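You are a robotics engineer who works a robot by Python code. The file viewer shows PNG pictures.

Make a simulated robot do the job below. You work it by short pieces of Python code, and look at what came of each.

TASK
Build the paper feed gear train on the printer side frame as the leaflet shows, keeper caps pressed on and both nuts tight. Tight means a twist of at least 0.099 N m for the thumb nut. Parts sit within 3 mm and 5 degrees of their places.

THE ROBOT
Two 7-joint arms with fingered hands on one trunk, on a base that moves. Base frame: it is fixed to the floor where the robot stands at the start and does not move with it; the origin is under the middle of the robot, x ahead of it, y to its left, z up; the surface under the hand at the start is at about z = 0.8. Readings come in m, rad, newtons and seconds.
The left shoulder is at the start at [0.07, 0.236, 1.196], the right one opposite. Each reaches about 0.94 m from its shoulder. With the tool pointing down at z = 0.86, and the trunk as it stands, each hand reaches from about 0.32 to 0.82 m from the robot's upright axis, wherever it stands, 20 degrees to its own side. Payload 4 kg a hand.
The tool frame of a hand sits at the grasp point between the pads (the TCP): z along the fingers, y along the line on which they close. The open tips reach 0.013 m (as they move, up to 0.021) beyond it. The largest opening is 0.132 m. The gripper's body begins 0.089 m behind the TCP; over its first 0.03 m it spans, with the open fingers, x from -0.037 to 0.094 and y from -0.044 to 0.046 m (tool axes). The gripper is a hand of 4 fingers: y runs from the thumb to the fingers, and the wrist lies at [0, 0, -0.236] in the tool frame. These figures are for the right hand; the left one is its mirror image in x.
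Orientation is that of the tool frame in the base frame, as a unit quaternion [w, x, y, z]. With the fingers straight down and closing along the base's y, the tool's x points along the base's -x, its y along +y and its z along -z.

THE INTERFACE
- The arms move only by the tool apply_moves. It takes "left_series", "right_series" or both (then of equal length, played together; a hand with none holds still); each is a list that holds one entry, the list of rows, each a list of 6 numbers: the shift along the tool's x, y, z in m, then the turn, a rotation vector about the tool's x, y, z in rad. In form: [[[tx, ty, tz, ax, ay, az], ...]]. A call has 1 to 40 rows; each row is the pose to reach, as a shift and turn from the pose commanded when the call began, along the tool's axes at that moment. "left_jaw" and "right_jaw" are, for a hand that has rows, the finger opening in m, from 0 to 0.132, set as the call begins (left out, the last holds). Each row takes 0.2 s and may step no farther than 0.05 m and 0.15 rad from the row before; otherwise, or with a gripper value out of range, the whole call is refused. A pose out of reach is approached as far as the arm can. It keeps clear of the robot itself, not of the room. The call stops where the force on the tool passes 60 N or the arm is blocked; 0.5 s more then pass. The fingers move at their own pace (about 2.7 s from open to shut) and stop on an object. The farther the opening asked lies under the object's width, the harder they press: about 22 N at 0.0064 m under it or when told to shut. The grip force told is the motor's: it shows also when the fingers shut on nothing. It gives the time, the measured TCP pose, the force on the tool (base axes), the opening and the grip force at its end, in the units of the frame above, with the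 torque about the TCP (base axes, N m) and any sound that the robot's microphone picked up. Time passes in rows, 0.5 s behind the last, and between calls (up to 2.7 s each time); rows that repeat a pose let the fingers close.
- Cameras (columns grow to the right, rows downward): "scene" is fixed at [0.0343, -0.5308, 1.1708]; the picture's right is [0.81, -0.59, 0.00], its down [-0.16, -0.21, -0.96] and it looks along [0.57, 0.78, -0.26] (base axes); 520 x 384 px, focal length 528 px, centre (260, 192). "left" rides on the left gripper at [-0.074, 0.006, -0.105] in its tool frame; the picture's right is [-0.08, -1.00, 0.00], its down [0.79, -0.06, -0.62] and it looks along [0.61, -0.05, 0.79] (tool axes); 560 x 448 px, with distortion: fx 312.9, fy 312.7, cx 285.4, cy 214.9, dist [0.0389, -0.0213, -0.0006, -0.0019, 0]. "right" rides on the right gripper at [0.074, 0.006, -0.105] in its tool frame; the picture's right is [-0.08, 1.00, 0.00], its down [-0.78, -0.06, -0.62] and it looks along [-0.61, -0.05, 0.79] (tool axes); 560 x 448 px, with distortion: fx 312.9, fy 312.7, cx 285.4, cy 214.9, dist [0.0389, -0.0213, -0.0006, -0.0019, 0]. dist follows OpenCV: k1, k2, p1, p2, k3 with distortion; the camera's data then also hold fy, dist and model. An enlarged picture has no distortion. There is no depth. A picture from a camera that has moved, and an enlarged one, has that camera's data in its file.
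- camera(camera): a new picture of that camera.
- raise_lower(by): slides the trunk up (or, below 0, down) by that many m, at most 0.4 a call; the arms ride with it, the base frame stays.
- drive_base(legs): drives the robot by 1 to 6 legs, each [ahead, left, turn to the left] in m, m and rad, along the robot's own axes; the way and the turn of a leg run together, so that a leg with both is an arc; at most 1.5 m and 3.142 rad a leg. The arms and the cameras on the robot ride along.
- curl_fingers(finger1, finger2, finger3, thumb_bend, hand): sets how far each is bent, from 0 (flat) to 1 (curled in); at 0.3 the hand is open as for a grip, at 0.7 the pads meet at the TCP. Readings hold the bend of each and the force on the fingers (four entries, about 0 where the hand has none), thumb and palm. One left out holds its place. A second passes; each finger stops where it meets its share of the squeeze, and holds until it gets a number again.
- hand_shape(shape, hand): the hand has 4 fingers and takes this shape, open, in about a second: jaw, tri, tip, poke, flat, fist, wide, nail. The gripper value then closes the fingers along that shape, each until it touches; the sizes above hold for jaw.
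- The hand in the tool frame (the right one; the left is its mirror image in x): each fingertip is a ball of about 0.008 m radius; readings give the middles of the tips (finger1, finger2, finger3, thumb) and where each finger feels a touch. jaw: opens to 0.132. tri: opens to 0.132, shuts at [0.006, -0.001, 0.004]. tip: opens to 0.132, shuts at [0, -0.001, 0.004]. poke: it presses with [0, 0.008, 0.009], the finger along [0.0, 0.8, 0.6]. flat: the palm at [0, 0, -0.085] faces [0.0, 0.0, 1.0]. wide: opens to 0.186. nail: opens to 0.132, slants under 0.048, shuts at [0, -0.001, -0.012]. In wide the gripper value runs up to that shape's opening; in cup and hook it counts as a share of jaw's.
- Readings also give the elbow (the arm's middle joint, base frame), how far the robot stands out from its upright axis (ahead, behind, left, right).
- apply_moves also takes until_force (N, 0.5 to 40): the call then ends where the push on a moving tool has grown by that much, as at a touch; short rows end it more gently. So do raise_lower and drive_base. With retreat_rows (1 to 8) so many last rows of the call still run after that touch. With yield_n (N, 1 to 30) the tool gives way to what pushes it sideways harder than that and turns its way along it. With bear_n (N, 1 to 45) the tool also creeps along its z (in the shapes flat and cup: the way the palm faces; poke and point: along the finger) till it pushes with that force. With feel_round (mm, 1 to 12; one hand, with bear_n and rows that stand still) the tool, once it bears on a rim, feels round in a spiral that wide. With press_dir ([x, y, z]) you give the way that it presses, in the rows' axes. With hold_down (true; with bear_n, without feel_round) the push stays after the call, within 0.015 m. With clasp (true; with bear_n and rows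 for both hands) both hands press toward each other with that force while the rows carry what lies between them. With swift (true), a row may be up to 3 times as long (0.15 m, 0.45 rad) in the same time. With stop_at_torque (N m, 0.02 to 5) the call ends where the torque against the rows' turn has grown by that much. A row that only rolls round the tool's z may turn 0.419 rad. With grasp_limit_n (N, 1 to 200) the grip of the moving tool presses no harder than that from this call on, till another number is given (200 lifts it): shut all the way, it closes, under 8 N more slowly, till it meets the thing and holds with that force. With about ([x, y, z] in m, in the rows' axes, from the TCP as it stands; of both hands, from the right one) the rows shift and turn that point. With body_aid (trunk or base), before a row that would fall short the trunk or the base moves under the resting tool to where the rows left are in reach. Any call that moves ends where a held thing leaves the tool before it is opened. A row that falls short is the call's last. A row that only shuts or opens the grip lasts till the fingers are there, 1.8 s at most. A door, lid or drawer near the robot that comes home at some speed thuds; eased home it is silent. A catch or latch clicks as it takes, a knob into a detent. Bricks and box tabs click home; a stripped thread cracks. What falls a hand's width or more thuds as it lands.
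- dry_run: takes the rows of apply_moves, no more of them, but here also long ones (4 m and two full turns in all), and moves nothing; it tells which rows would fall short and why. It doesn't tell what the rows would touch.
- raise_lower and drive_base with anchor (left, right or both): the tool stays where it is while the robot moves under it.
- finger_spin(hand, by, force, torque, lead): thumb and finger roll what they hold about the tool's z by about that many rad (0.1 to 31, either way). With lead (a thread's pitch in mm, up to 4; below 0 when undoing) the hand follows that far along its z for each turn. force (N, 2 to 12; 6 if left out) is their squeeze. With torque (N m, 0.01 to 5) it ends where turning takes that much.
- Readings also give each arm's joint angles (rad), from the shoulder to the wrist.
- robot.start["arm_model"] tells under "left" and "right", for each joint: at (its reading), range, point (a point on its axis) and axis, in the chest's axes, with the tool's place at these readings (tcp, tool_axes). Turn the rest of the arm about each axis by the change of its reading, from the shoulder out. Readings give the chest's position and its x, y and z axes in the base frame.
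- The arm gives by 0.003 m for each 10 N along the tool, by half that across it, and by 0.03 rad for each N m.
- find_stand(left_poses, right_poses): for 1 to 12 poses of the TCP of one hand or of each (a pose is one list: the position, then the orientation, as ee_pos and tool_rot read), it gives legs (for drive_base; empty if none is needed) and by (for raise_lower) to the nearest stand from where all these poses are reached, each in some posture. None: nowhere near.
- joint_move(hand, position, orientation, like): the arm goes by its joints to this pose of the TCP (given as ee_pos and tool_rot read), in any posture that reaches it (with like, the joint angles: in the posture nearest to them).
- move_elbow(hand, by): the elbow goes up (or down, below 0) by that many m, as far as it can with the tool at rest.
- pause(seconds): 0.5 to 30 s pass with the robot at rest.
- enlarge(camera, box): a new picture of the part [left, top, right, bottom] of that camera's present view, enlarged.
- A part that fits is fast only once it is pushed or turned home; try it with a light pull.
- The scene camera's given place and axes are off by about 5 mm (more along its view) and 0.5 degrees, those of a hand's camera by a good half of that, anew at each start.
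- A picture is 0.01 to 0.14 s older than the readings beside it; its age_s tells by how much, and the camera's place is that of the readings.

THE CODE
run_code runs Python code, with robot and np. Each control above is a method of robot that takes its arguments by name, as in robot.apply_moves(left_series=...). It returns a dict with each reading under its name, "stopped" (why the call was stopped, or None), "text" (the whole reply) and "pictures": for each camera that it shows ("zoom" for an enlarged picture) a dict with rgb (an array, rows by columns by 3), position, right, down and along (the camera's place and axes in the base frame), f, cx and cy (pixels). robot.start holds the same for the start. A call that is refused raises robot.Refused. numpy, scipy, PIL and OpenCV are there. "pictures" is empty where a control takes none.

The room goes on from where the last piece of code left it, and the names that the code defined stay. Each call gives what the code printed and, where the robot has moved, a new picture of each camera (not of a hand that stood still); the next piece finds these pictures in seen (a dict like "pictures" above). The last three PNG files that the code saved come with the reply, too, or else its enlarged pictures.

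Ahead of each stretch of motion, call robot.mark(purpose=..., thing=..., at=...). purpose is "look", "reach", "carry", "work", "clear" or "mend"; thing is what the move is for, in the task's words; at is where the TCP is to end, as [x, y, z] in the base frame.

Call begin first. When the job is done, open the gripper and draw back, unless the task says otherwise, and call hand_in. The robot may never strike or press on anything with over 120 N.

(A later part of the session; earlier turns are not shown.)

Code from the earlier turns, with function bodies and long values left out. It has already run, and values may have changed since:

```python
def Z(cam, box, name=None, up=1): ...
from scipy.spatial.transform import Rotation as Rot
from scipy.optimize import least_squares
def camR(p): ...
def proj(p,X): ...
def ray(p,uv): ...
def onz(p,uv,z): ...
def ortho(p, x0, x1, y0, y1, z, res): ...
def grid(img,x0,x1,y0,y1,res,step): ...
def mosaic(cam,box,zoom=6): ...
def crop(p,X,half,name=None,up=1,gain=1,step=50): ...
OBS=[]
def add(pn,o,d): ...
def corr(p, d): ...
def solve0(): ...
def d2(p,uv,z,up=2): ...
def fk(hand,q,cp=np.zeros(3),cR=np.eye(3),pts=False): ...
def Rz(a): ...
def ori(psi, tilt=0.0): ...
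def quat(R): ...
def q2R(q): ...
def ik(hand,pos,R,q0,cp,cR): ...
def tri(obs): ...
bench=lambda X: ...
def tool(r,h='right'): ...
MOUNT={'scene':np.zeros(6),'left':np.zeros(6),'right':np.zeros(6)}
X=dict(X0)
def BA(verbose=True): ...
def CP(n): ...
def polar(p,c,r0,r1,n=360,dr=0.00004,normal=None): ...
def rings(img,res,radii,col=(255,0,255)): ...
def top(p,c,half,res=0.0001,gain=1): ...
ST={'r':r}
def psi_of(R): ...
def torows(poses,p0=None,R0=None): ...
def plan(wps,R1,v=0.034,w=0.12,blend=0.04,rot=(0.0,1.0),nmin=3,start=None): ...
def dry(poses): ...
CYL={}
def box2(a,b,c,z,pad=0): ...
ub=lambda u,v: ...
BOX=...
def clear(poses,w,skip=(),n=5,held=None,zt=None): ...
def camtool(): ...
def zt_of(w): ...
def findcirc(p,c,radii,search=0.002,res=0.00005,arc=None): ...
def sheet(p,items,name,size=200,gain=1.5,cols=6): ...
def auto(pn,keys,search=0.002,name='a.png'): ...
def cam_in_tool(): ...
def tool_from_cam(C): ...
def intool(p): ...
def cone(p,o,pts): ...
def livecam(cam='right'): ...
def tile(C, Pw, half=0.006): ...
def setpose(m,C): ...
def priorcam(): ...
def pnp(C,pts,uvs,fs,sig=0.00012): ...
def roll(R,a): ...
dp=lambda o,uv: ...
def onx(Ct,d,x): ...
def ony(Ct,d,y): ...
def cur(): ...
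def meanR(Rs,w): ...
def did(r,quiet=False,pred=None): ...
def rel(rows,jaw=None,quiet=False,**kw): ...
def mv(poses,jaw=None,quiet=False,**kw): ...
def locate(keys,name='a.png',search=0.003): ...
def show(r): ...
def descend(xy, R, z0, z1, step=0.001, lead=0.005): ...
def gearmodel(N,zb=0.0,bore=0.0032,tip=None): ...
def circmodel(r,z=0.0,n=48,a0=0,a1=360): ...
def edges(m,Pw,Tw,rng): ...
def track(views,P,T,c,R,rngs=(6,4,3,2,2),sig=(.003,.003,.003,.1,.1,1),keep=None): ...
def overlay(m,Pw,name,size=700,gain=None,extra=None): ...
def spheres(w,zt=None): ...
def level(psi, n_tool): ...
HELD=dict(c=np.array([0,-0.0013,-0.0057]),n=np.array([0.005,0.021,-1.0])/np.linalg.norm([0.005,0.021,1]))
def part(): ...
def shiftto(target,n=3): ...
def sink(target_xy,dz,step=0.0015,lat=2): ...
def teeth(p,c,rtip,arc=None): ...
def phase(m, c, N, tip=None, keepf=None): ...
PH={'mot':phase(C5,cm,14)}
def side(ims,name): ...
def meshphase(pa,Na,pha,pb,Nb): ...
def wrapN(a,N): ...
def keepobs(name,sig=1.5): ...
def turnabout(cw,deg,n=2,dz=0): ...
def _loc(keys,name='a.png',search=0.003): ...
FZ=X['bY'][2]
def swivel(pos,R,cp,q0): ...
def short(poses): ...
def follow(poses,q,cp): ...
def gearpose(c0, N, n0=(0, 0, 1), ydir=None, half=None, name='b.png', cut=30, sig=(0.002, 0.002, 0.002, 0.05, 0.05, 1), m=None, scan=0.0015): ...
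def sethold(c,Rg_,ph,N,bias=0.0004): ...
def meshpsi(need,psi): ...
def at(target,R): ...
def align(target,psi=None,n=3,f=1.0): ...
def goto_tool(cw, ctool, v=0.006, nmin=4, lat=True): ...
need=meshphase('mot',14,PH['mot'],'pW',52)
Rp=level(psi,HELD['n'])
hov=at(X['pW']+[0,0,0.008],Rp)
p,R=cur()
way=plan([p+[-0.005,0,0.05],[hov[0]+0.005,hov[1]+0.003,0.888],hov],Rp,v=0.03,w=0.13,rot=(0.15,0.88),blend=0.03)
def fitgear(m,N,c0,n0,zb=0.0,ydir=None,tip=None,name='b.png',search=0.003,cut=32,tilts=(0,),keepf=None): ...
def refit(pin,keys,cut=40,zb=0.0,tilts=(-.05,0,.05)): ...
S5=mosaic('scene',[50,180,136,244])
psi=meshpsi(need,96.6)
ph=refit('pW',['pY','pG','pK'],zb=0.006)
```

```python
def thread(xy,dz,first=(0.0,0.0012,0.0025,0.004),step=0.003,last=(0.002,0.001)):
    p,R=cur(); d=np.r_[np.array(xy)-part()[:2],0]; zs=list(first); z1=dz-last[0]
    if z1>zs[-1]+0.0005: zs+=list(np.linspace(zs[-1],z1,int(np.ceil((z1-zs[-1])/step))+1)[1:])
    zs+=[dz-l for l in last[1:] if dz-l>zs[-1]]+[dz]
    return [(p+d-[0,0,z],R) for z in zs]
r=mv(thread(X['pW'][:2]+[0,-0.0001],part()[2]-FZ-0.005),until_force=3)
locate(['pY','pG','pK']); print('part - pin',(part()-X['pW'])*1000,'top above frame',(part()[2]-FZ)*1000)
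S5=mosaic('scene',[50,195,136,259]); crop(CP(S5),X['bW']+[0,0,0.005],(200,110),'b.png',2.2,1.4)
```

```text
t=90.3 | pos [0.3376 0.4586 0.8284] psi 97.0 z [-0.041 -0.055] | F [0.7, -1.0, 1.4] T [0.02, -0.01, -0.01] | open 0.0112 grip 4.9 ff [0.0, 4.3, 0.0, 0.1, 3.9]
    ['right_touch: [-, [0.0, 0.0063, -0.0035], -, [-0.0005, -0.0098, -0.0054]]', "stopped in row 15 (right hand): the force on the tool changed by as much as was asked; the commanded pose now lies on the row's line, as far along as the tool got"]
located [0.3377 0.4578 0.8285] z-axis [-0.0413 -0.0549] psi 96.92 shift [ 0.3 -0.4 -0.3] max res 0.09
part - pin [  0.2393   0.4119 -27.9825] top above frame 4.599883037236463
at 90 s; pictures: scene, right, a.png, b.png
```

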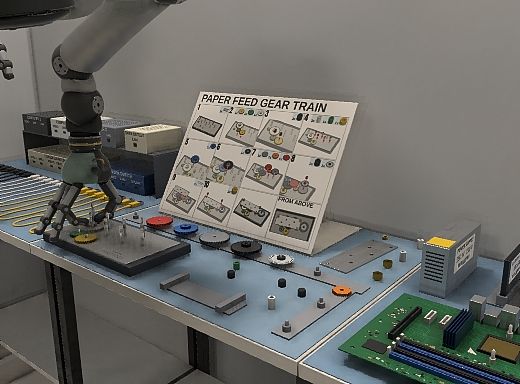

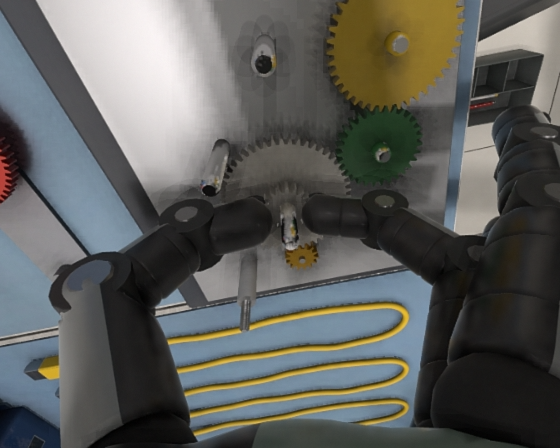

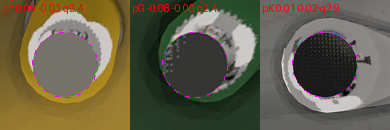

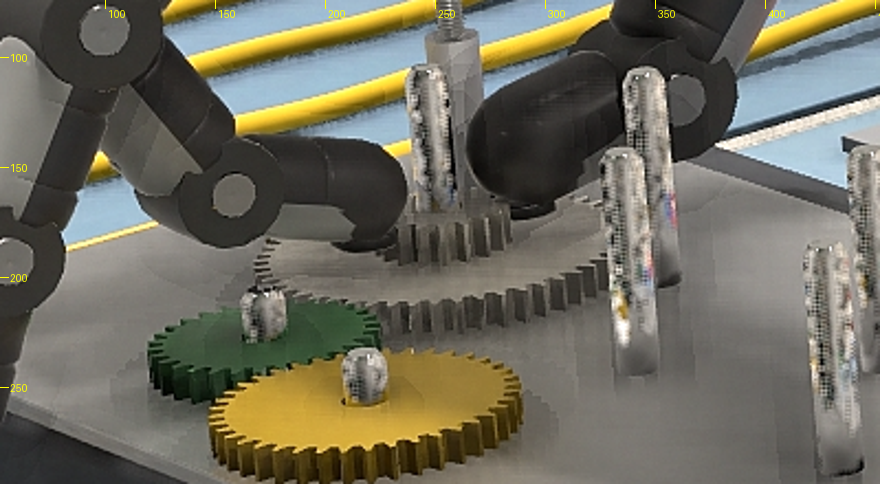

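```python
CYL['white']=[*X['pW'][:2],.027,FZ+.005]; CYL['whiteS']=[*X['pW'][:2],.010,FZ+.011]
TZ=0.8002
for k,rr_ in [('c1',.0065),('c2',.0065),('c3',.0065),('sG',.0055),('sW1',.0055),('sW2',.0055),('sW3',.0055),('sY',.0055),('n1',.008),('n2',.008)]: CYL[k]=[*X[k][:2],rr_,X[k][2]]
BOX['strip1']=box2(ub(.563,-.165),ub(.563,.42),ub(.593,.42),0.8033); BOX['strip2']=box2(ub(.39,-.158),ub(.563,-.158),ub(.563,-.128),0.8033); BOX['strip3']=box2(ub(.388,-.054),ub(.388,.098),ub(.428,.098),0.8033)
BOX['frame']=box2(X['fFL'],X['fFR'],X['fNR'],FZ)
e1=(X['fFR']-X['fFL'])[:2]; e1/=np.linalg.norm(e1); e2=(X['fFR']-X['fNR'])[:2]; e2/=np.linalg.norm(e2)
BOX['framebase']=box2(X['fFL'][:2]-e1*.01+e2*.018,X['fFR'][:2]+e1*.014+e2*.018,X['fNR'][:2]+e1*.014-e2*.002,FZ-0.002)
def scan(pos,w,psis,skip,a=0.0,tilt=0.0,zt=(.082,.001),n=2):
    for psi in psis: print('  %d:'%psi,clear([(np.array(pos),roll(ori(psi,tilt),a))],w,skip=skip,zt=zt,n=n))
print('c1'); scan([*X['c1'][:2],TZ-0.0012],0.022,range(10,121,15),['c1'],-0.04,zt=(.092,-.004))
print('pin G'); scan([*X['pG'][:2],FZ+0.0035],0.02,range(60,101,10),['pinG','green'],-0.04)
print('pin Y'); scan([*X['pY'][:2],FZ+0.0035],0.02,range(50,81,10),['pinY','yellow'],-0.04)
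```

```text
c1
  10: framebase 11.5(spare@0), sG 14.7(finger@0)
  25: framebase 10.6(spare@0), bar1 13.1(spare@0)
  40: strip3 -1.6(spare@0), bar1 -0.3(spare@0)
  55: bar1 -9.3(spare@0), strip3 -4.6(spare@0)
  70: strip3 -4.6(spare@0), bar1 0.8(spare@0)
  85: bar1 -11.1(spare@0), strip3 -4.6(spare@0)
  100: strip3 -4.6(spare@0), sG 1.4(thumb@0)
  115: sG -6.6(thumb@0), strip3 -4.6(spare@0)
pin G
  60: pinK -4.1(thumb@0), yellow 1.6(thumb@0)
  70: white 1.1(thumb@0), pinK 1.6(thumb@0)
  80: white -0.7(thumb@0), pinB 2.6(thumb@0)
  90: white -1.1(thumb@0), pinB -1.0(thumb@0)
  100: white -1.1(thumb@0), whiteS -0.1(thumb@0)
pin Y
  50: frame -0.2(spare@0), framebase 0.4(spare@0)
  60: frame 3.9(thumb@0), framebase 5.9(thumb@0)
  70: pinK 1.1(thumb@0), frame 3.9(thumb@0)
  80: pinK -5.8(thumb@0), frame 3.9(thumb@0)
at 90 s; pictures: none, as the robot has not moved
```

```python
p,R=cur()
robot.mark(purpose='clear',thing='white gear',at=[float(p[0]),float(p[1]),0.89])
way=[(p,R)]+[(p+[0,0,0.001],R)]+plan([p+[0,0,0.045],p+[0.02,-0.03,0.066]],ori(90),v=0.025,rot=(0.5,1),blend=0.02,start=(p+[0,0,0.001],R))
print(clear(way,0.024,skip=['white','whiteS'],zt=(.082,.001)))
r=mv(way,jaw=0.024,quiet=True)
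locate(['pY','pG','pK','pO'],'a.png')
cy=np.array([*X['pW'][:2],FZ+0.005]); m=tile(ST['C'],cy+[0,-0.015,0],0.05)
P1,_,n1=gearmodel(52); overlay(m,np.vstack([cy+P1[:n1]@Rz(need).T,cy+[0,-0.05,0]]),'b.png',600)
robot.mark(purpose='reach',thing='keeper cap',at=[float(X['c1'][0]),float(X['c1'][1]),0.815])
r=did(robot.hand_shape(shape='tip',hand='right'),quiet=True,pred=cur()); ST['shape']='tip'
c1=X['c1']; Rg=roll(ori(60),-0.035)
scan([*c1[:2],TZ+0.0145],0.024,range(30,101,10),['c1'],-0.035)
```

```text
frame 4.1(thumb@0), green 4.5(finger@0), framebase 5.2(spare@0), pinW 9.0(thumb@0), pinG 11.0(finger@0)
out of view pO
located [0.3578 0.4281 0.8943] z-axis [-0.003   0.0009] psi 90.02 shift [-0.1 -0.2 -0.4] max res 0.07
   located minus aim (mm): [ 0.1  0.3 -0.2] turn (mrad) [0.9 3.  0.3]
  30: bar1 8.8(spare@0), framebase 11.5(spare@0)
  40: bar1 0.9(spare@0), strip3 5.5(spare@0)
  50: bar1 -4.8(spare@0), strip3 5.3(spare@0)
  60: bar1 -1.7(spare@0), strip3 5.3(spare@0)
  70: bar1 2.8(spare@0), strip3 5.3(spare@0)
  80: bar1 -4.8(spare@0), strip3 5.3(spare@0)
  90: bar1 -3.8(spare@0), strip3 5.3(spare@0)
  100: sG 3.5(thumb@0), strip3 5.3(spare@0)
at 94 s; pictures: scene, right, a.png, b.png
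```

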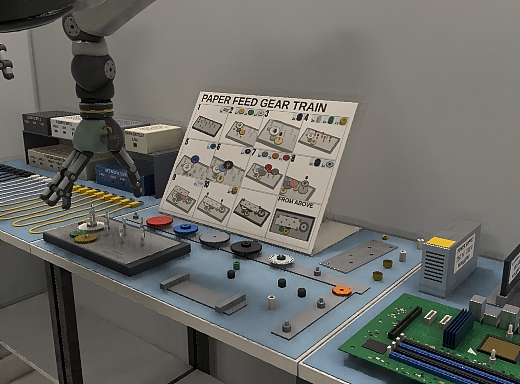

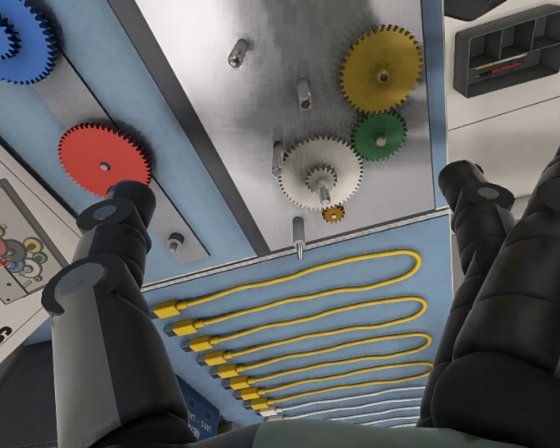

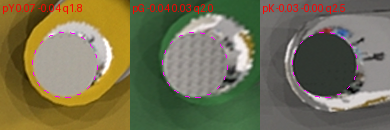

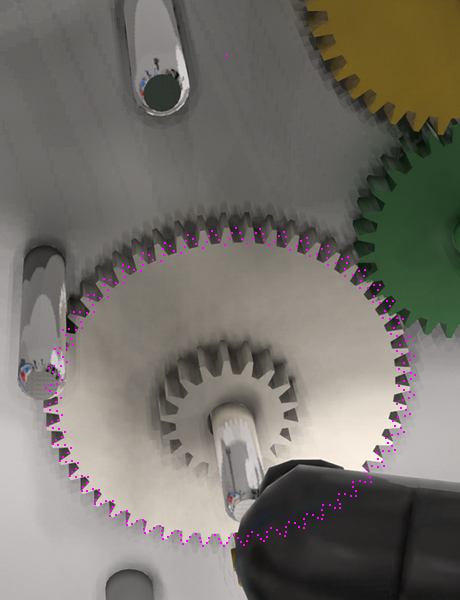

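```python
Rg=roll(ori(30),-0.035); p,R=cur()
way=plan([[c1[0]-0.005,c1[1]+0.015,0.885],[c1[0],c1[1],0.83]],Rg,v=0.04,w=0.13,rot=(0,0.85),blend=0.05)
print(len(way),clear(way[:8],0.11),'|',clear(way,0.05),short(way))
r=mv(way,jaw=0.025)
pt,Rt=locate(['c1','sG','rN','gK','c2'],'a.png'); keepobs('R9')
S5=mosaic('scene',[190,225,276,289]); crop(CP(S5),c1+[0,0,0.012],(170,120),'b.png',2.6,1.6)
z=Z('right',[215,130,365,250],'c.png',1.4)
```

```text
19 pinO 20.9(finger@7), pinK 36.4(finger@4), stud2 39.0(thumb@4), pinE 41.7(finger@7), pinY 42.3(finger@3) | pinE 18.2(finger@8), pinO 19.3(finger@6), stud2 19.4(thumb@5), framebase 20.4(spare@18), c1 20.9(finger@18) every row is in reach
t=99.2 | pos [0.4662 0.1473 0.8329] psi 30.0 z [-0.02   0.028] | F [-1.3, 0.2, -0.9] T [0.0, 0.03, 0.02] | open 0.0249 grip 0.1 ff [0.1, 0.1, 0.0, 0.1, 0.1]
located [0.467  0.1474 0.8327] z-axis [-0.0192  0.0265] psi 29.96 shift [-0.6  1.1  0.1] max res 0.26
   located minus aim (mm): [ 1.7 -1.   2.7] turn (mrad) [-3.8  1.7 -0.6]
at 99 s; pictures: scene, right, a.png, b.png, c.png
```

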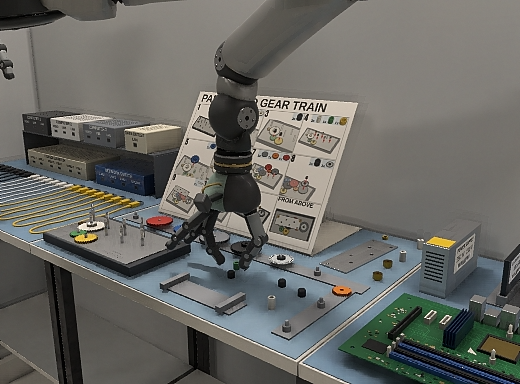

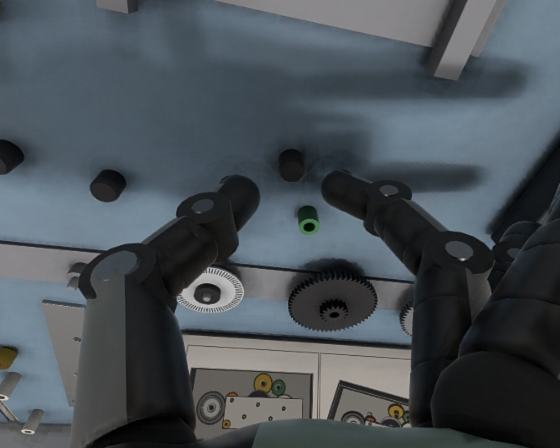

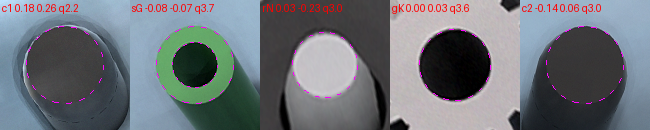

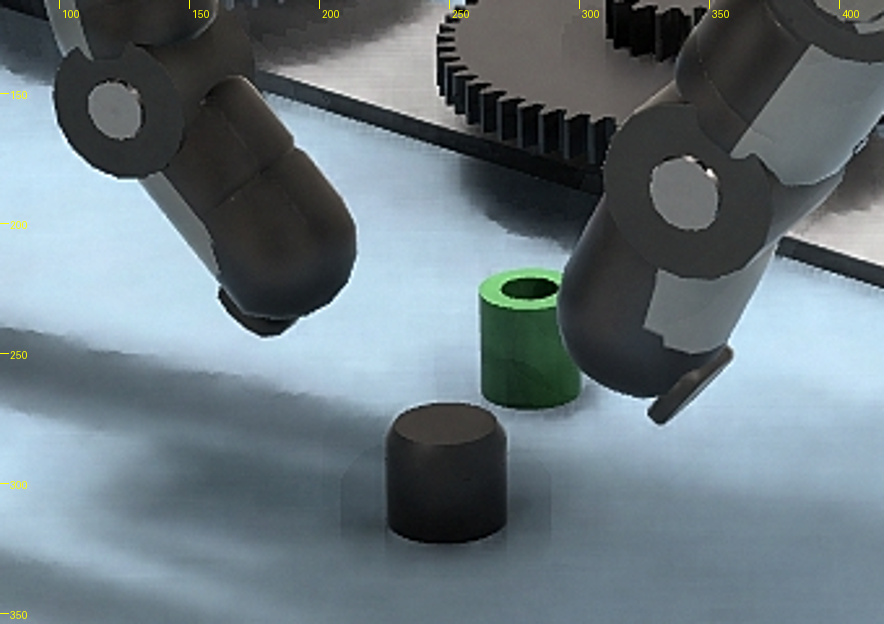

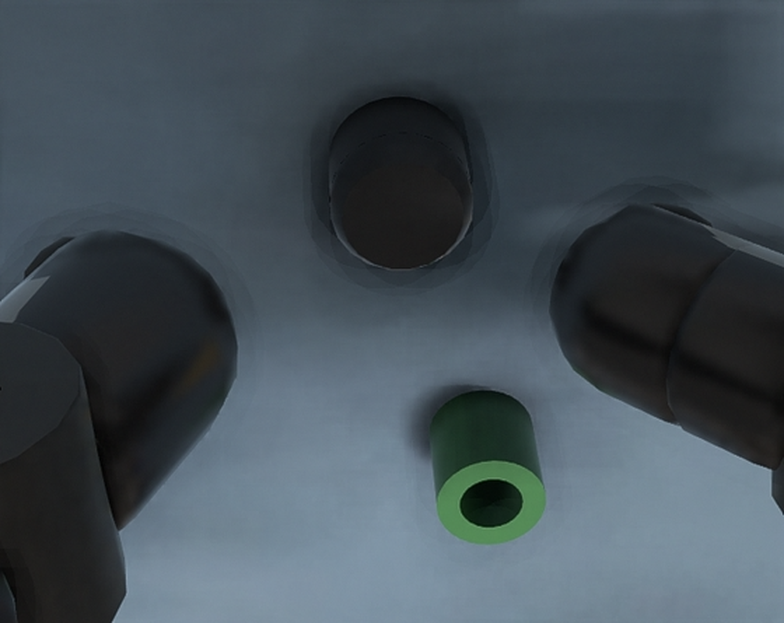

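```python
def seecap(c0,r=0.0054,search=0.002):
    m=tile(ST['C'],c0,0.011); c,q=findcirc(m,c0,r,search); return c,m
pl=goto_tool([*c1[:2],c1[2]],[0,-0.0008,-0.0005],v=0.006)
p1_,R1_=pl[-1]; pl+=[(p1_-[0,0,z],R1_) for z in (0.001,0.002,0.003,0.004,0.005)]
pl=goto_tool(c1,[0,-0.0008,0.0065],v=0.006); p1_,R1_=pl[-1]; pl+=[(p1_-[0,0,z],R1_) for z in (0.001,0.002,0.003,0.004,0.005)]
r=mv(pl,until_force=2)
pt,Rt=locate(['c1','sG','gK','c2'],'a.png'); print('cap top in tool',Rt.T@(c1-pt),'table',pt[2]-TZ)
S5=mosaic('scene',[190,235,276,299]); crop(CP(S5),c1+[0,0,0.003],(130,90),'b.png',3,1.6)
```

```text
t=101.2 | pos [0.4646 0.1474 0.8158] psi 30.0 z [-0.019  0.026] | F [0.8, 0.0, 2.0] T [-0.06, 0.01, 0.02] | open 0.0249 grip 0.0 ff [0.0, 0.1, 0.1, 0.0, 1.7]
    ['right_touch: [-, -, -, [-0.0013, -0.0248, 0.0145]]', "stopped in row 8 (right hand): the force on the tool changed by as much as was asked; the commanded pose now lies on the row's line, as far along as the tool got"]
located [0.4642 0.1489 0.8155] z-axis [-0.0189  0.0254] psi 29.99 shift [0.7 0.5 0.2] max res 0.25
cap top in tool [-0.0007 -0.001   0.0038] table 0.015260044358297309
at 101 s; pictures: scene, right, a.png, b.png
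```

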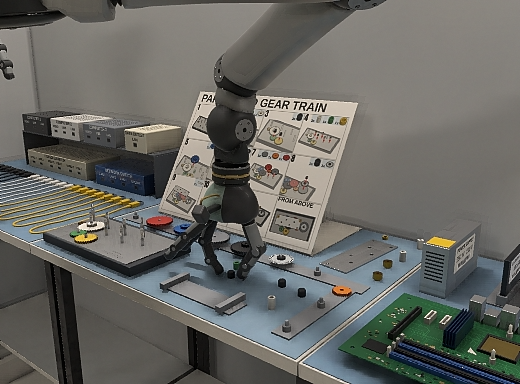

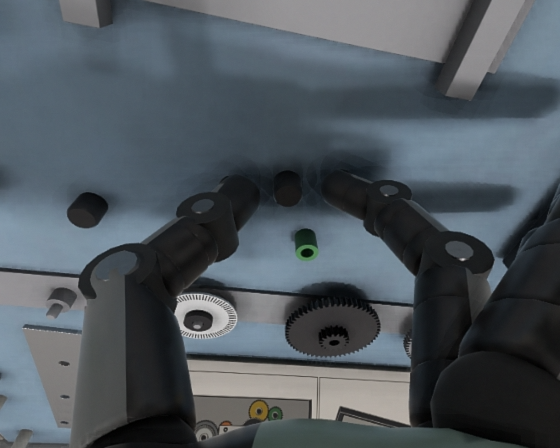

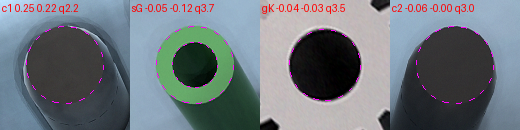

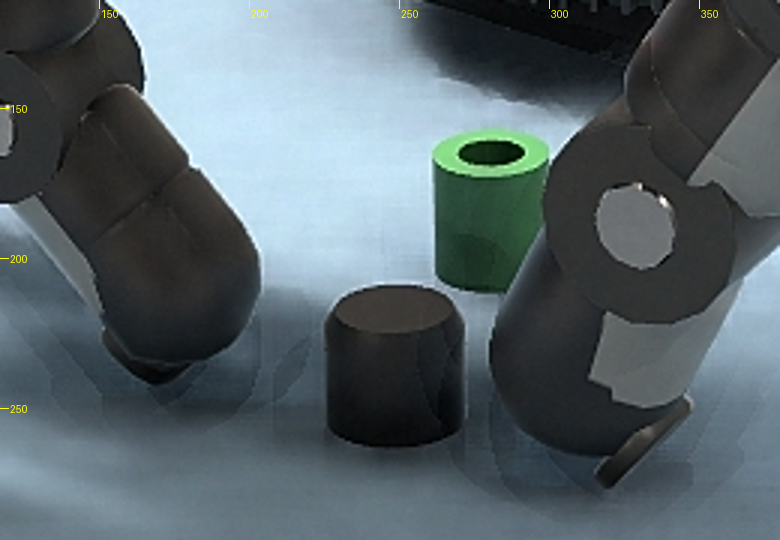

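```python
r=rel([[-0.0004,0,0,0,0,0]]*5,jaw=0.0,grasp_limit_n=5); print(r['right_fingertips'])
S5=mosaic('scene',[190,235,276,299]); crop(CP(S5),c1+[0,0,0.003],(130,90),'b.png',3,1.6)
z=Z('right',[240,150,340,230],'c.png',1.2)
```

```text
t=103.3 | pos [0.4638 0.1499 0.8169] psi 30.0 z [-0.02   0.028] | F [0.6, 0.9, 2.3] T [0.01, 0.01, -0.01] | open 0.0062 grip 5.4 ff [0.0, 5.7, 0.0, 0.0, 5.9]
    ['right_mean force: [0.38, -0.04, 1.32]', 'right_touch: [-, [-0.0004, 0.0056, 0.0081], -, [0.0003, -0.0059, 0.0053]]']
[[0.0237, 0.0875, -0.0005], [-0.0004, 0.0112, 0.0056], [-0.0232, 0.0871, -0.0002], [0.0004, -0.014, 0.0043]]
at 103 s; pictures: scene, right, b.png, c.png
```

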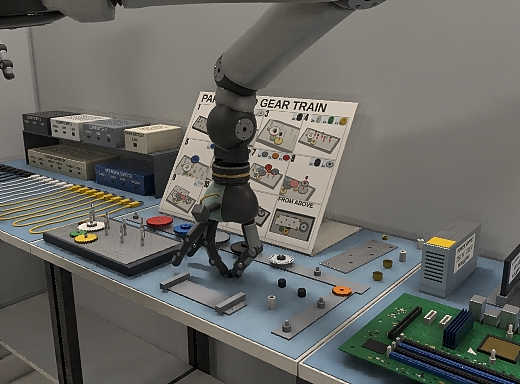

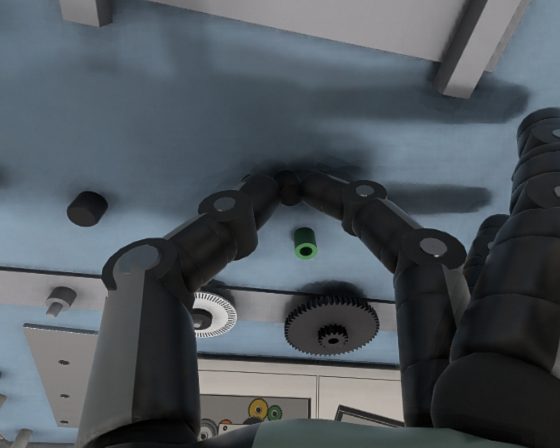

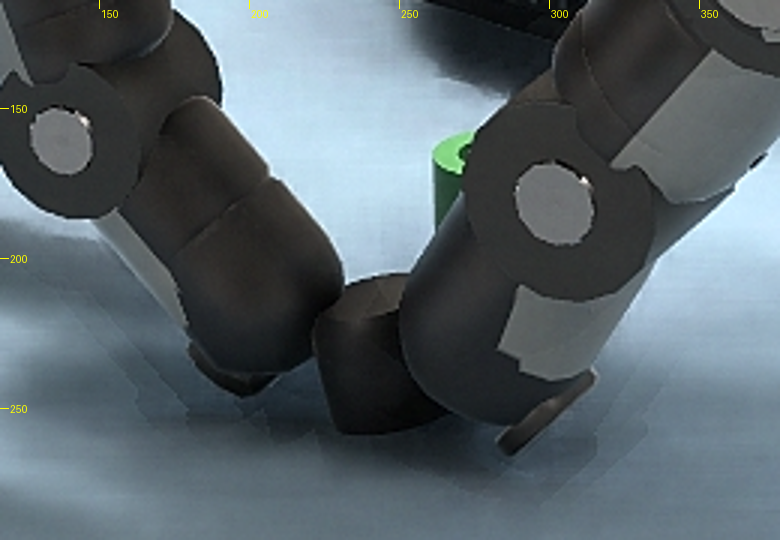

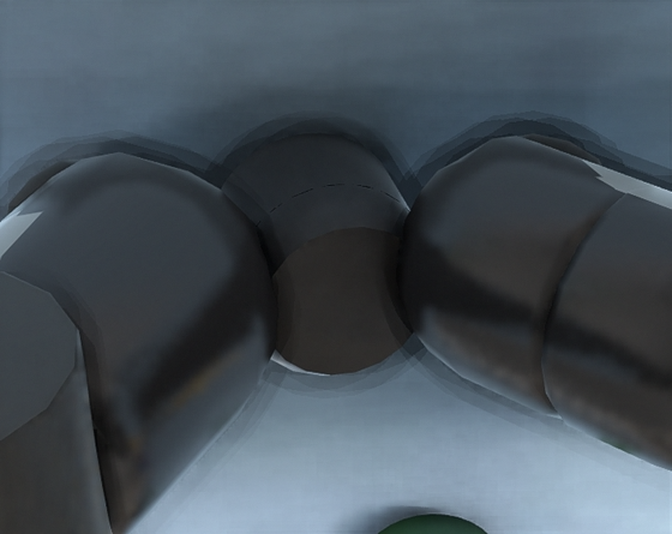

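```python
robot.mark(purpose='mend',thing='keeper cap',at=[float(c1[0]),float(c1[1]),0.80])
p,R=cur()
r=mv([(p,R)]*3+[(p+[0,0,z],R) for z in (0.003,0.009,0.016,0.02)],jaw=0.024,quiet=True)
r=did(robot.hand_shape(shape='nail',hand='right'),quiet=True,pred=cur()); ST['shape']='nail'
Rg=roll(ori(27),-0.035)
r=mv(plan([[c1[0],c1[1],0.816]],Rg,nmin=11),jaw=0.025)
pt,Rt=locate(['sG','rN','gK','c2'],'a.png')
c,m=seecap(c1,search=0.004); print('cap at',c,c-c1)
S5=mosaic('scene',[190,235,276,299]); crop(CP(S5),c1+[0,0,0.006],(150,100),'b.png',2.6,1.6)
overlay(m,c+circmodel(0.0054)[0],'c.png',300)
```

```text
t=109.8 | pos [0.4649 0.1474 0.8167] psi 26.8 z [-0.021  0.03 ] | F [0.2, -0.2, 0.1] T [0.01, 0.02, 0.0] | open 0.0273 grip 4.8 ff [0.1, 0.0, 0.0, 0.1, 0.0]
located [0.4655 0.1476 0.8164] z-axis [-0.0213  0.0285] psi 26.89 shift [-0.3 -0.2 -0. ] max res 0.24
   located minus aim (mm): [ 0.3 -0.9  0.4] turn (mrad) [-2.7  5.5 -1.7]
cap at [0.4648 0.1481 0.8116] [-0.0005 -0.0003  0.    ]
at 110 s; pictures: scene, right, a.png, b.png, c.png
```

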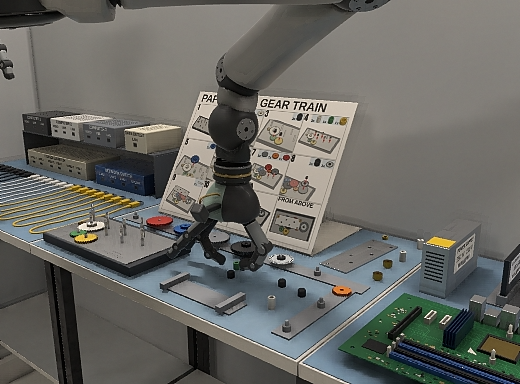

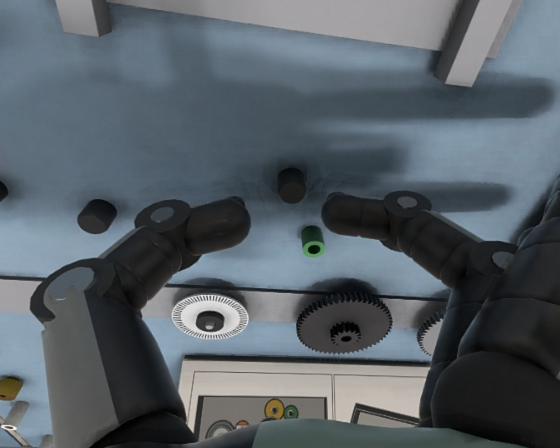

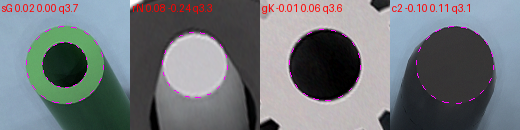

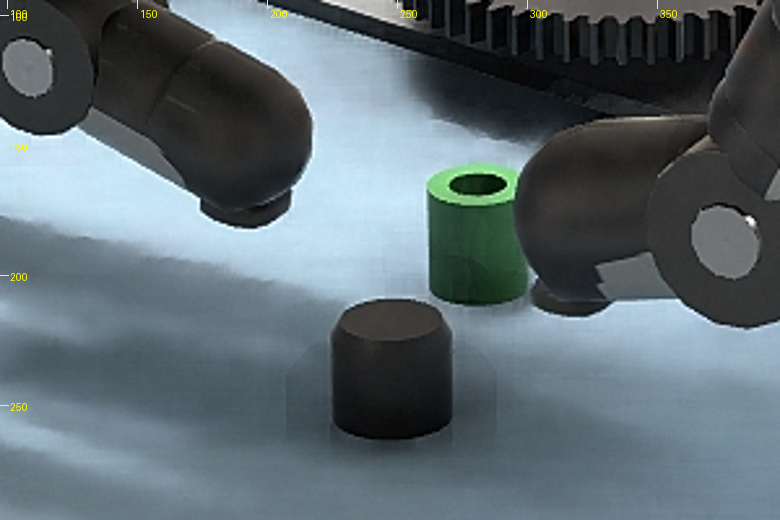

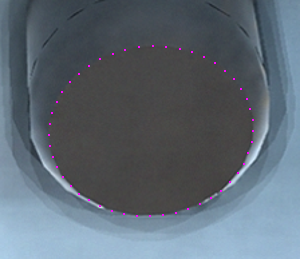

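```python
X['c1']=c.copy(); c1=X['c1']; OBS[:]=[o for o in OBS if o[1]!='c1']
robot.mark(purpose='reach',thing='keeper cap',at=[float(c1[0]),float(c1[1]),0.799])
def totable(ctop,ytool=-0.001,ztool=-0.0022,table=None,x=0.0):
    # down till the nails touch; the part's axis then passes through (x, ytool) at the height of the pads
    table=TZ if table is None else table; p,R=cur(); cw=np.array([ctop[0],ctop[1],table+0.008])
    pl=goto_tool(cw,[x,ytool,ztool-0.008+0.003],v=0.006); p1_,R1_=pl[-1]
    return pl+[(p1_-[0,0,z],R1_) for z in (0.001,0.002,0.003,0.004,0.005)]
r=mv(totable(c1),until_force=2.5)
pt,Rt=locate(['c1','sG','gK','c2'],'a.png'); d=Rt.T@(c1-pt); print('cap top in tool',d,'table',pt[2]-TZ)
if abs(d[0])<0.0015:
    r=rel([[d[0]*0.7,0,0,0,0,0]]*5,jaw=0.0,grasp_limit_n=5); print(r['right_fingertips'])
S5=mosaic('scene',[190,235,276,299]); crop(CP(S5),c1+[0,0,0.003],(130,90),'b.png',3,1.6)
z=Z('right',[240,165,340,245],'c.png',1.2)
```

```text
t=112.5 | pos [0.4641 0.1495 0.7978] psi 26.8 z [-0.021  0.03 ] | F [0.9, 0.2, 0.4] T [-0.02, 0.0, 0.01] | open 0.0259 grip 0.0 ff [0.0, 0.0, 0.1, 0.0, 0.6]
    ['right_touch: [-, -, -, [0.0002, -0.0214, -0.0033]]', "stopped in row 10 (right hand): the force on the tool changed by as much as was asked; the commanded pose now lies on the row's line, as far along as the tool got"]
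located [0.4647 0.1486 0.7974] z-axis [-0.0211  0.0274] psi 26.87 shift [-0.9  0.6  0.1] max res 0.06
cap top in tool [ 0.0002  0.     -0.0142] table -0.0027638815841217745
t=114.6 | pos [0.4639 0.15   0.7982] psi 27.0 z [-0.019  0.037] | F [-0.5, 0.6, 3.6] T [0.29, 0.14, 0.04] | open 0.0079 grip 5.2 ff [1.1, 4.0, 1.8, 0.0, 4.0]
    ['right_mean force: [-0.38, 0.47, 1.93]', 'right_touch: [[0.0231, 0.0932, 0.003], [0.0001, 0.0036, -0.0112], [-0.0228, 0.0915, 0.003], [0.0002, -0.008, -0.0119]]']
[[0.0231, 0.0934, -0.0041], [-0.0002, 0.0102, -0.0105], [-0.0228, 0.0923, -0.0038], [0.0002, -0.0155, -0.0127]]
at 115 s; pictures: scene, right, a.png, b.png, c.png
```

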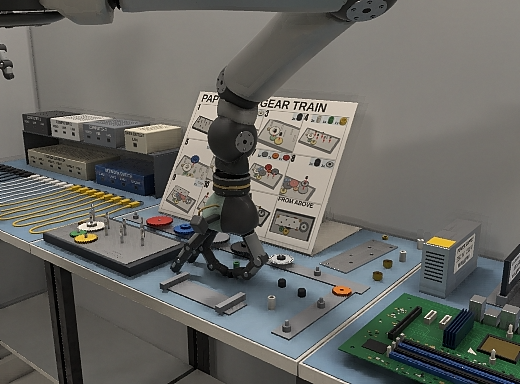

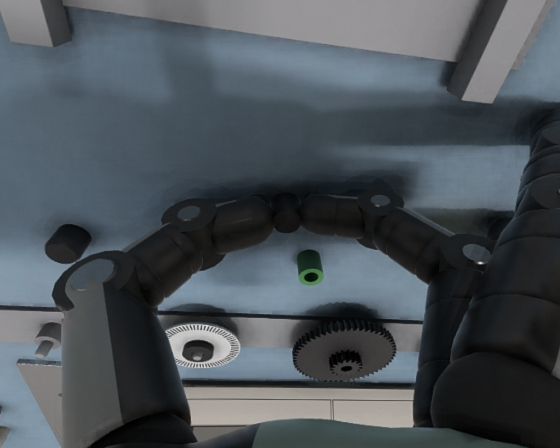

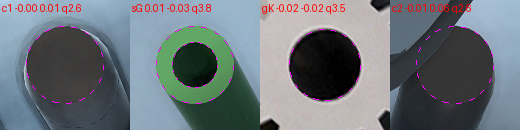

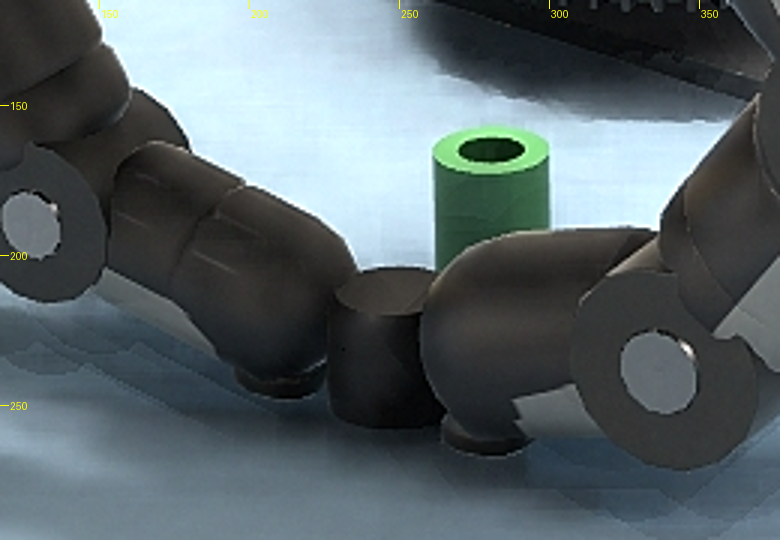

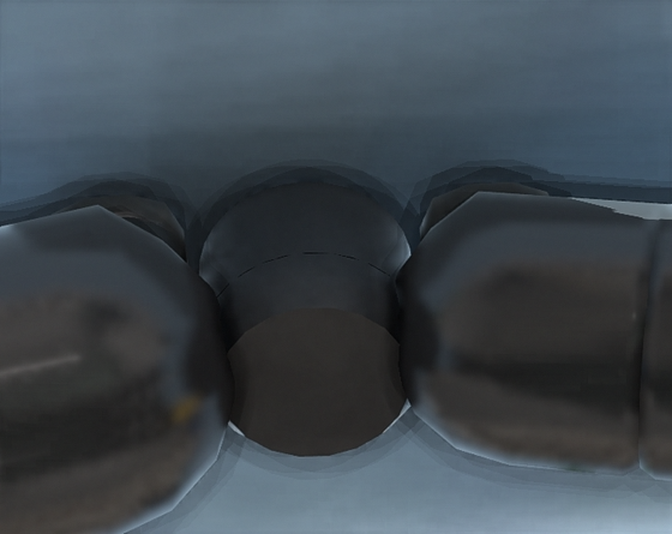

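```python
robot.mark(purpose='carry',thing='keeper cap',at=[float(X['pG'][0]),float(X['pG'][1]),0.83])
p,R=cur(); r=mv([(p+[0,0,z],R) for z in (0.002,0.007,0.014,0.021,0.025)])
pt,Rt=locate(['sG','rN','gK','c2'],'a.png')
CYLS={'cap':dict(H=0.0114,r=0.0065,rt=0.0054,rb=None),'sW':dict(H=0.018,r=0.0055,rt=0.0055,rb=0.0032),'sG':dict(H=0.012,r=0.0055,rt=0.0055,rb=0.0032),'sY':dict(H=0.006,r=0.0055,rt=0.0055,rb=0.0032),'nut':dict(H=0.012,r=0.008,rt=0.0079,rb=0.0022)}
def cylmodel(kind,adir,hidden=35):
    K=CYLS[kind]; parts=[circmodel(K['rt'],0,20,adir-90+hidden,adir+90-hidden),circmodel(K['rt'],0,20,adir+90+hidden,adir+270-hidden),circmodel(K['r'],-K['H'],36,adir-70,adir+70)]
    if K['rb']: parts.append(circmodel(K['rb'],0,30))
    return np.vstack([a for a,b in parts]),np.vstack([b for a,b in parts])
def fitcyl(kind,c0,n0=(0,0,1),sz=0.0003,name='b.png',search=0.002,hidden=35,stilt=0.1,tilts=np.arange(-.2,.21,.04)):
    K=CYLS[kind]; c0=np.array(c0,float); n0=np.array(n0,float); m=tile(ST['C'],c0-n0*K['H']/2,0.013)
    v=m['position']-c0; adir=np.degrees(np.arctan2(v[1],v[0])); P,T=cylmodel(kind,adir,hidden)
    c,q=findcirc(m,c0,K['rb'] or K['rt'],search); best=None
    for tx in tilts:
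        for ty in tilts:
            nn=n0+[tx,ty,0]; R=Rot.align_vectors([nn/np.linalg.norm(nn)],[[0,0,1]])[0].as_matrix(); sc=np.sqrt(edges(m,c+P@R.T,T@R.T,2)[3]).mean()
            if best is None or sc>best[0]: best=(sc,R)
    c,R,e=track([m],P,T,c,best[1],rngs=(7,5,4,3,2),sig=(.003,.003,sz,stilt,stilt,1e-4))
    if name: overlay(m,c+P@R.T,name,420)
    return c,R[:,2],e
c,n_,e=fitcyl('cap',X['c2'],name='c.png',hidden=0); print('free cap',c-X['c2'],n_,e)
c,n_,e=fitcyl('cap',pt+Rt@[0,-0.0015,-0.0139]); print('held',Rt.T@(c-pt),n_,e)
```

```text
t=116.0 | pos [0.4647 0.1495 0.823 ] psi 27.1 z [-0.017  0.029] | F [-0.1, 0.2, -0.5] T [0.02, 0.0, 0.01] | open 0.0079 grip 5.5 ff [0.0, 4.0, 0.0, 0.0, 4.0]
    ['right_touch: [-, [-0.0002, 0.0037, -0.0115], -, [0.0, -0.0077, -0.0129]]']
located [0.4646 0.1497 0.8229] z-axis [-0.0181  0.0298] psi 26.99 shift [0.3 0.1 0.1] max res 0.20
   located minus aim (mm): [0.3 0.6 0.2] turn (mrad) [-4.4 -1.5  0.9]
free cap [ 0.0016 -0.0006 -0.0017] [-0.0294  0.0104  0.9995] 0.49964755054188936
held [-0.0005 -0.0019 -0.0131] [-0.0359 -0.0027  0.9994] 0.13795601871871452
at 116 s; pictures: scene, right, a.png, c.png, b.png
```

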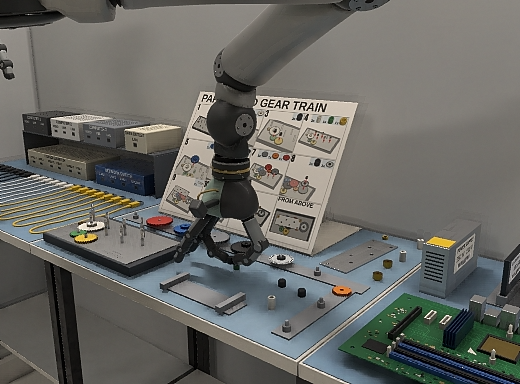

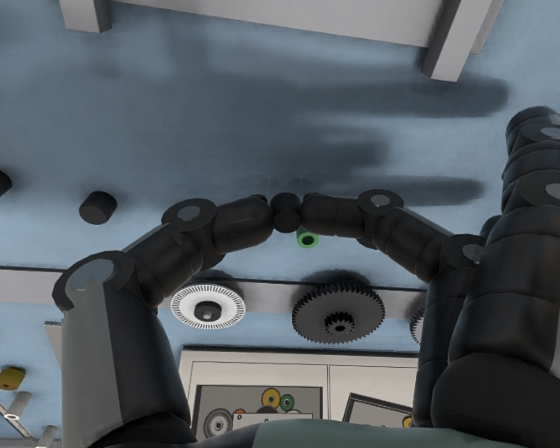

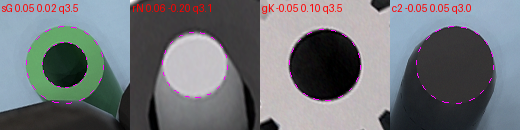

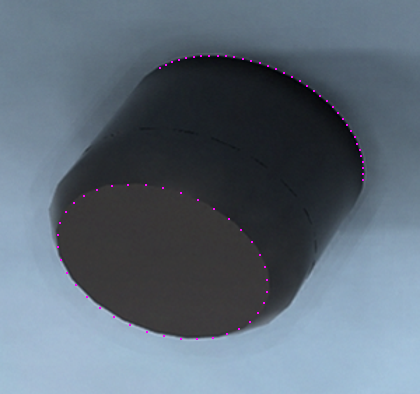

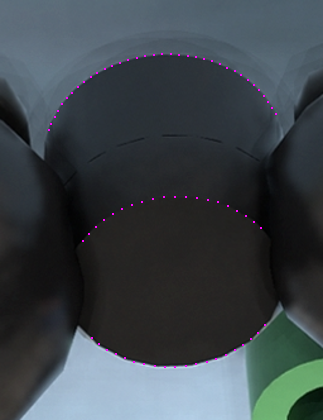

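```python
def calib(kind,c0):
    K=CYLS[kind]; m=tile(ST['C'],np.array(c0)-[0,0,K['H']/2],0.015); v=m['position']-c0; adir=np.degrees(np.arctan2(v[1],v[0]))
    x=np.array([c0[0],c0[1],K['H'],K['r'],K['rt']])
    def model(x):
        a=circmodel(x[4],x[2],40); b=circmodel(x[3],0,40,adir-85,adir+85); return np.vstack([a[0],b[0]])+[x[0],x[1],TZ],np.vstack([a[1],b[1]])
    x[:2]=onz(m,proj(m,findcirc(m,np.array(c0),K['rb'] or K['rt'],0.002)[0]),TZ+K['H'])[:2]
    for rg in(6,4,3,2,2):
        P,T=model(x); uv,nn,s,gm,_=edges(m,P,T,rg); q=uv+nn*s[:,None]
        x=least_squares(lambda x:((proj(m,model(x)[0])-q)*nn).sum(1),x,x_scale=1e-3,loss='cauchy').x
    print(kind,'xy',x[:2],'H %.2f r %.2f rt %.2f'%tuple(x[2:]*1000)); return x
x=calib('cap',X['c2']); x3=calib('cap',X['c3'])
CYLS['cap'].update(H=x[2],r=x[3],rt=x[4])
c,n_,e=fitcyl('cap',pt+Rt@[0,-0.0015,-0.0024-x[2]],sz=0.0001); print('held',Rt.T@(c-pt),n_,e)
S5=mosaic('scene',[190,225,276,289]); overlay(CP(S5),c+cylmodel('cap',250,0)[0]@Rot.align_vectors([n_],[[0,0,1]])[0].as_matrix().T,'c.png',420)
```

```text
cap xy [0.5128 0.072 ] H 10.96 r 6.45 rt 5.45
Traceback (most recent call last):
  File "code79", line 12, in <module>
    x=calib('cap',X['c2']); x3=calib('cap',X['c3'])
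                               ~~~~~^^^^^^^^^^^^^^^
  File "code79", line 3, in calib
    K=CYLS[kind]; m=tile(ST['C'],np.array(c0)-[0,0,K['H']/2],0.015); v=m['position']-c0; adir=np.degrees(np.arctan2(v[1],v[0]))
                                                                       ~^^^^^^^^^^^^
TypeError: 'NoneType' object is not subscriptable
at 116 s; pictures: 633_zoom.png
```

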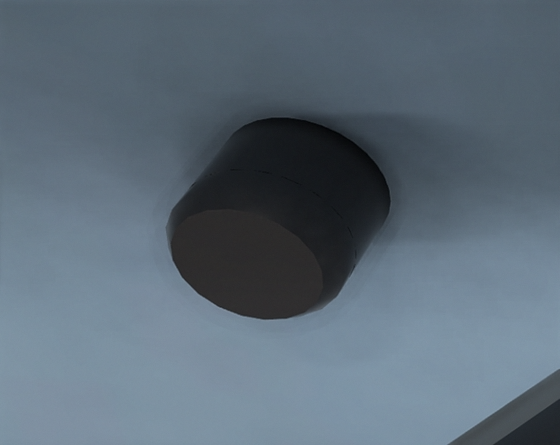

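```python
CYLS['cap'].update(H=0.011,r=0.00647,rt=0.00545)
def holdcyl(kind,ztool=None,pin=None,sz=0.00015,scene=None,**kw):
    pt,Rt=cur(); K=CYLS[kind]
    if ztool is not None: HELD.update(top=np.array([0,-0.0018,ztool]),n=Rt.T@[0,0,1.])
    c,n_,e=fitcyl(kind,pt+Rt@HELD['top'],Rt@HELD['n'],sz=sz,**kw)
    HELD.update(top=Rt.T@(c-pt),n=Rt.T@n_,kind=kind); HELD['c']=HELD['top']-HELD['n']*K['H']   # c: middle of the underside
    print('held top',HELD['top'],'mouth',HELD['c'],'n',HELD['n'][:2],'world n',n_[:2],'res %.2f'%e, '' if pin is None else ('mouth - pin',((part()-X[pin])*1000).round(2)))
    if scene is not None:
        C=corr(livecam('scene'),MOUNT['scene']); m=tile(C,c-n_*K['H']/2,0.01)
        overlay(m,c+cylmodel(kind,250,0)[0][::2]@Rot.align_vectors([n_],[[0,0,1]])[0].as_matrix().T,scene,420)
holdcyl('cap',-0.0134,scene='c.png'); CYL.pop('c1')
for psi in(70,74,78): Rq=level(psi,HELD['n']); print(psi,clear([(at([*X['pG'][:2],FZ+0.0052],Rq),Rq)],0.016,skip=['pinG'],zt=(.082,.001)))
```

```text
held top [-0.0002 -0.0019 -0.0135] mouth [-0.0003 -0.0024 -0.0025] n [0.0062 0.048 ] world n [-0.0092  0.0101] res 0.01 
70 green -1.8(thumb@0), white 1.0(thumb@0), pinK 2.9(thumb@0), frame 3.1(thumb@0), yellow 3.3(thumb@0)
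74 green -1.8(thumb@0), white 0.3(thumb@0), frame 3.1(thumb@0), yellow 4.3(thumb@0), framebase 5.1(thumb@0)
78 green -1.8(thumb@0), white -0.4(thumb@0), frame 3.1(thumb@0), framebase 5.1(thumb@0), yellow 5.3(thumb@0)
at 116 s; pictures: b.png, c.png
```

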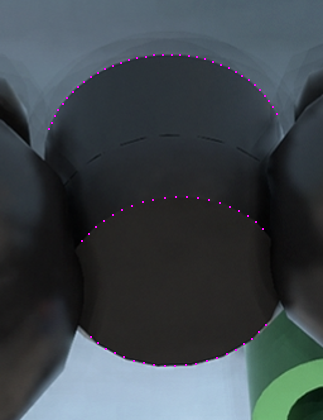

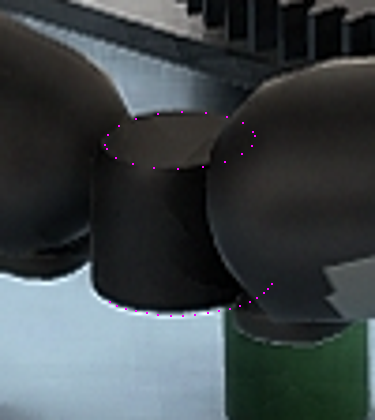

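```python
Rp=level(72,HELD['n']); hov=at(X['pG']+[0,0,0.003],Rp); p,R=cur()
way=plan([p+[-0.015,0.02,0.062],[hov[0]+0.003,hov[1]-0.012,0.884],hov],Rp,v=0.04,w=0.13,rot=(0.1,0.85),blend=0.05)
print(len(way),clear(way,0.008,held=(0.0065,-0.002),zt=(.082,0.001)),short(way))
r=mv(way)
locate(['pY','pW','pK','pB']); holdcyl('cap',pin='pG',scene='c.png')
```

```text
16 pinG 2.4(held@15), green 7.7(thumb@15), pinK 8.2(thumb@15), white 9.4(thumb@15), yellow 10.7(thumb@15) every row is in reach
t=119.8 | pos [0.3031 0.4362 0.836 ] psi 71.8 z [-0.045  0.012] | F [0.0, -0.2, -0.4] T [0.01, -0.02, 0.02] | open 0.0079 grip 5.3 ff [0.0, 3.9, 0.0, 0.0, 3.9]
    ['right_touch: [-, [-0.0001, 0.004, -0.0106], -, [-0.0013, -0.0079, -0.0123]]']
located [0.303  0.4343 0.8375] z-axis [-0.0457  0.0124] psi 71.81 shift [ 0.1 -0.  -1.6] max res 0.52
   located minus aim (mm): [-0.6 -0.2  0.8] turn (mrad) [ 3.3 -1.8 -3.3]
held top [-0.0002 -0.0019 -0.0137] mouth [-0.0003 -0.0025 -0.0027] n [0.0083 0.0509] world n [-0.0053 -0.0045] res 0.03 ('mouth - pin', array([-0.49, -0.19,  4.05]))
at 120 s; pictures: scene, right, a.png, b.png, c.png
```

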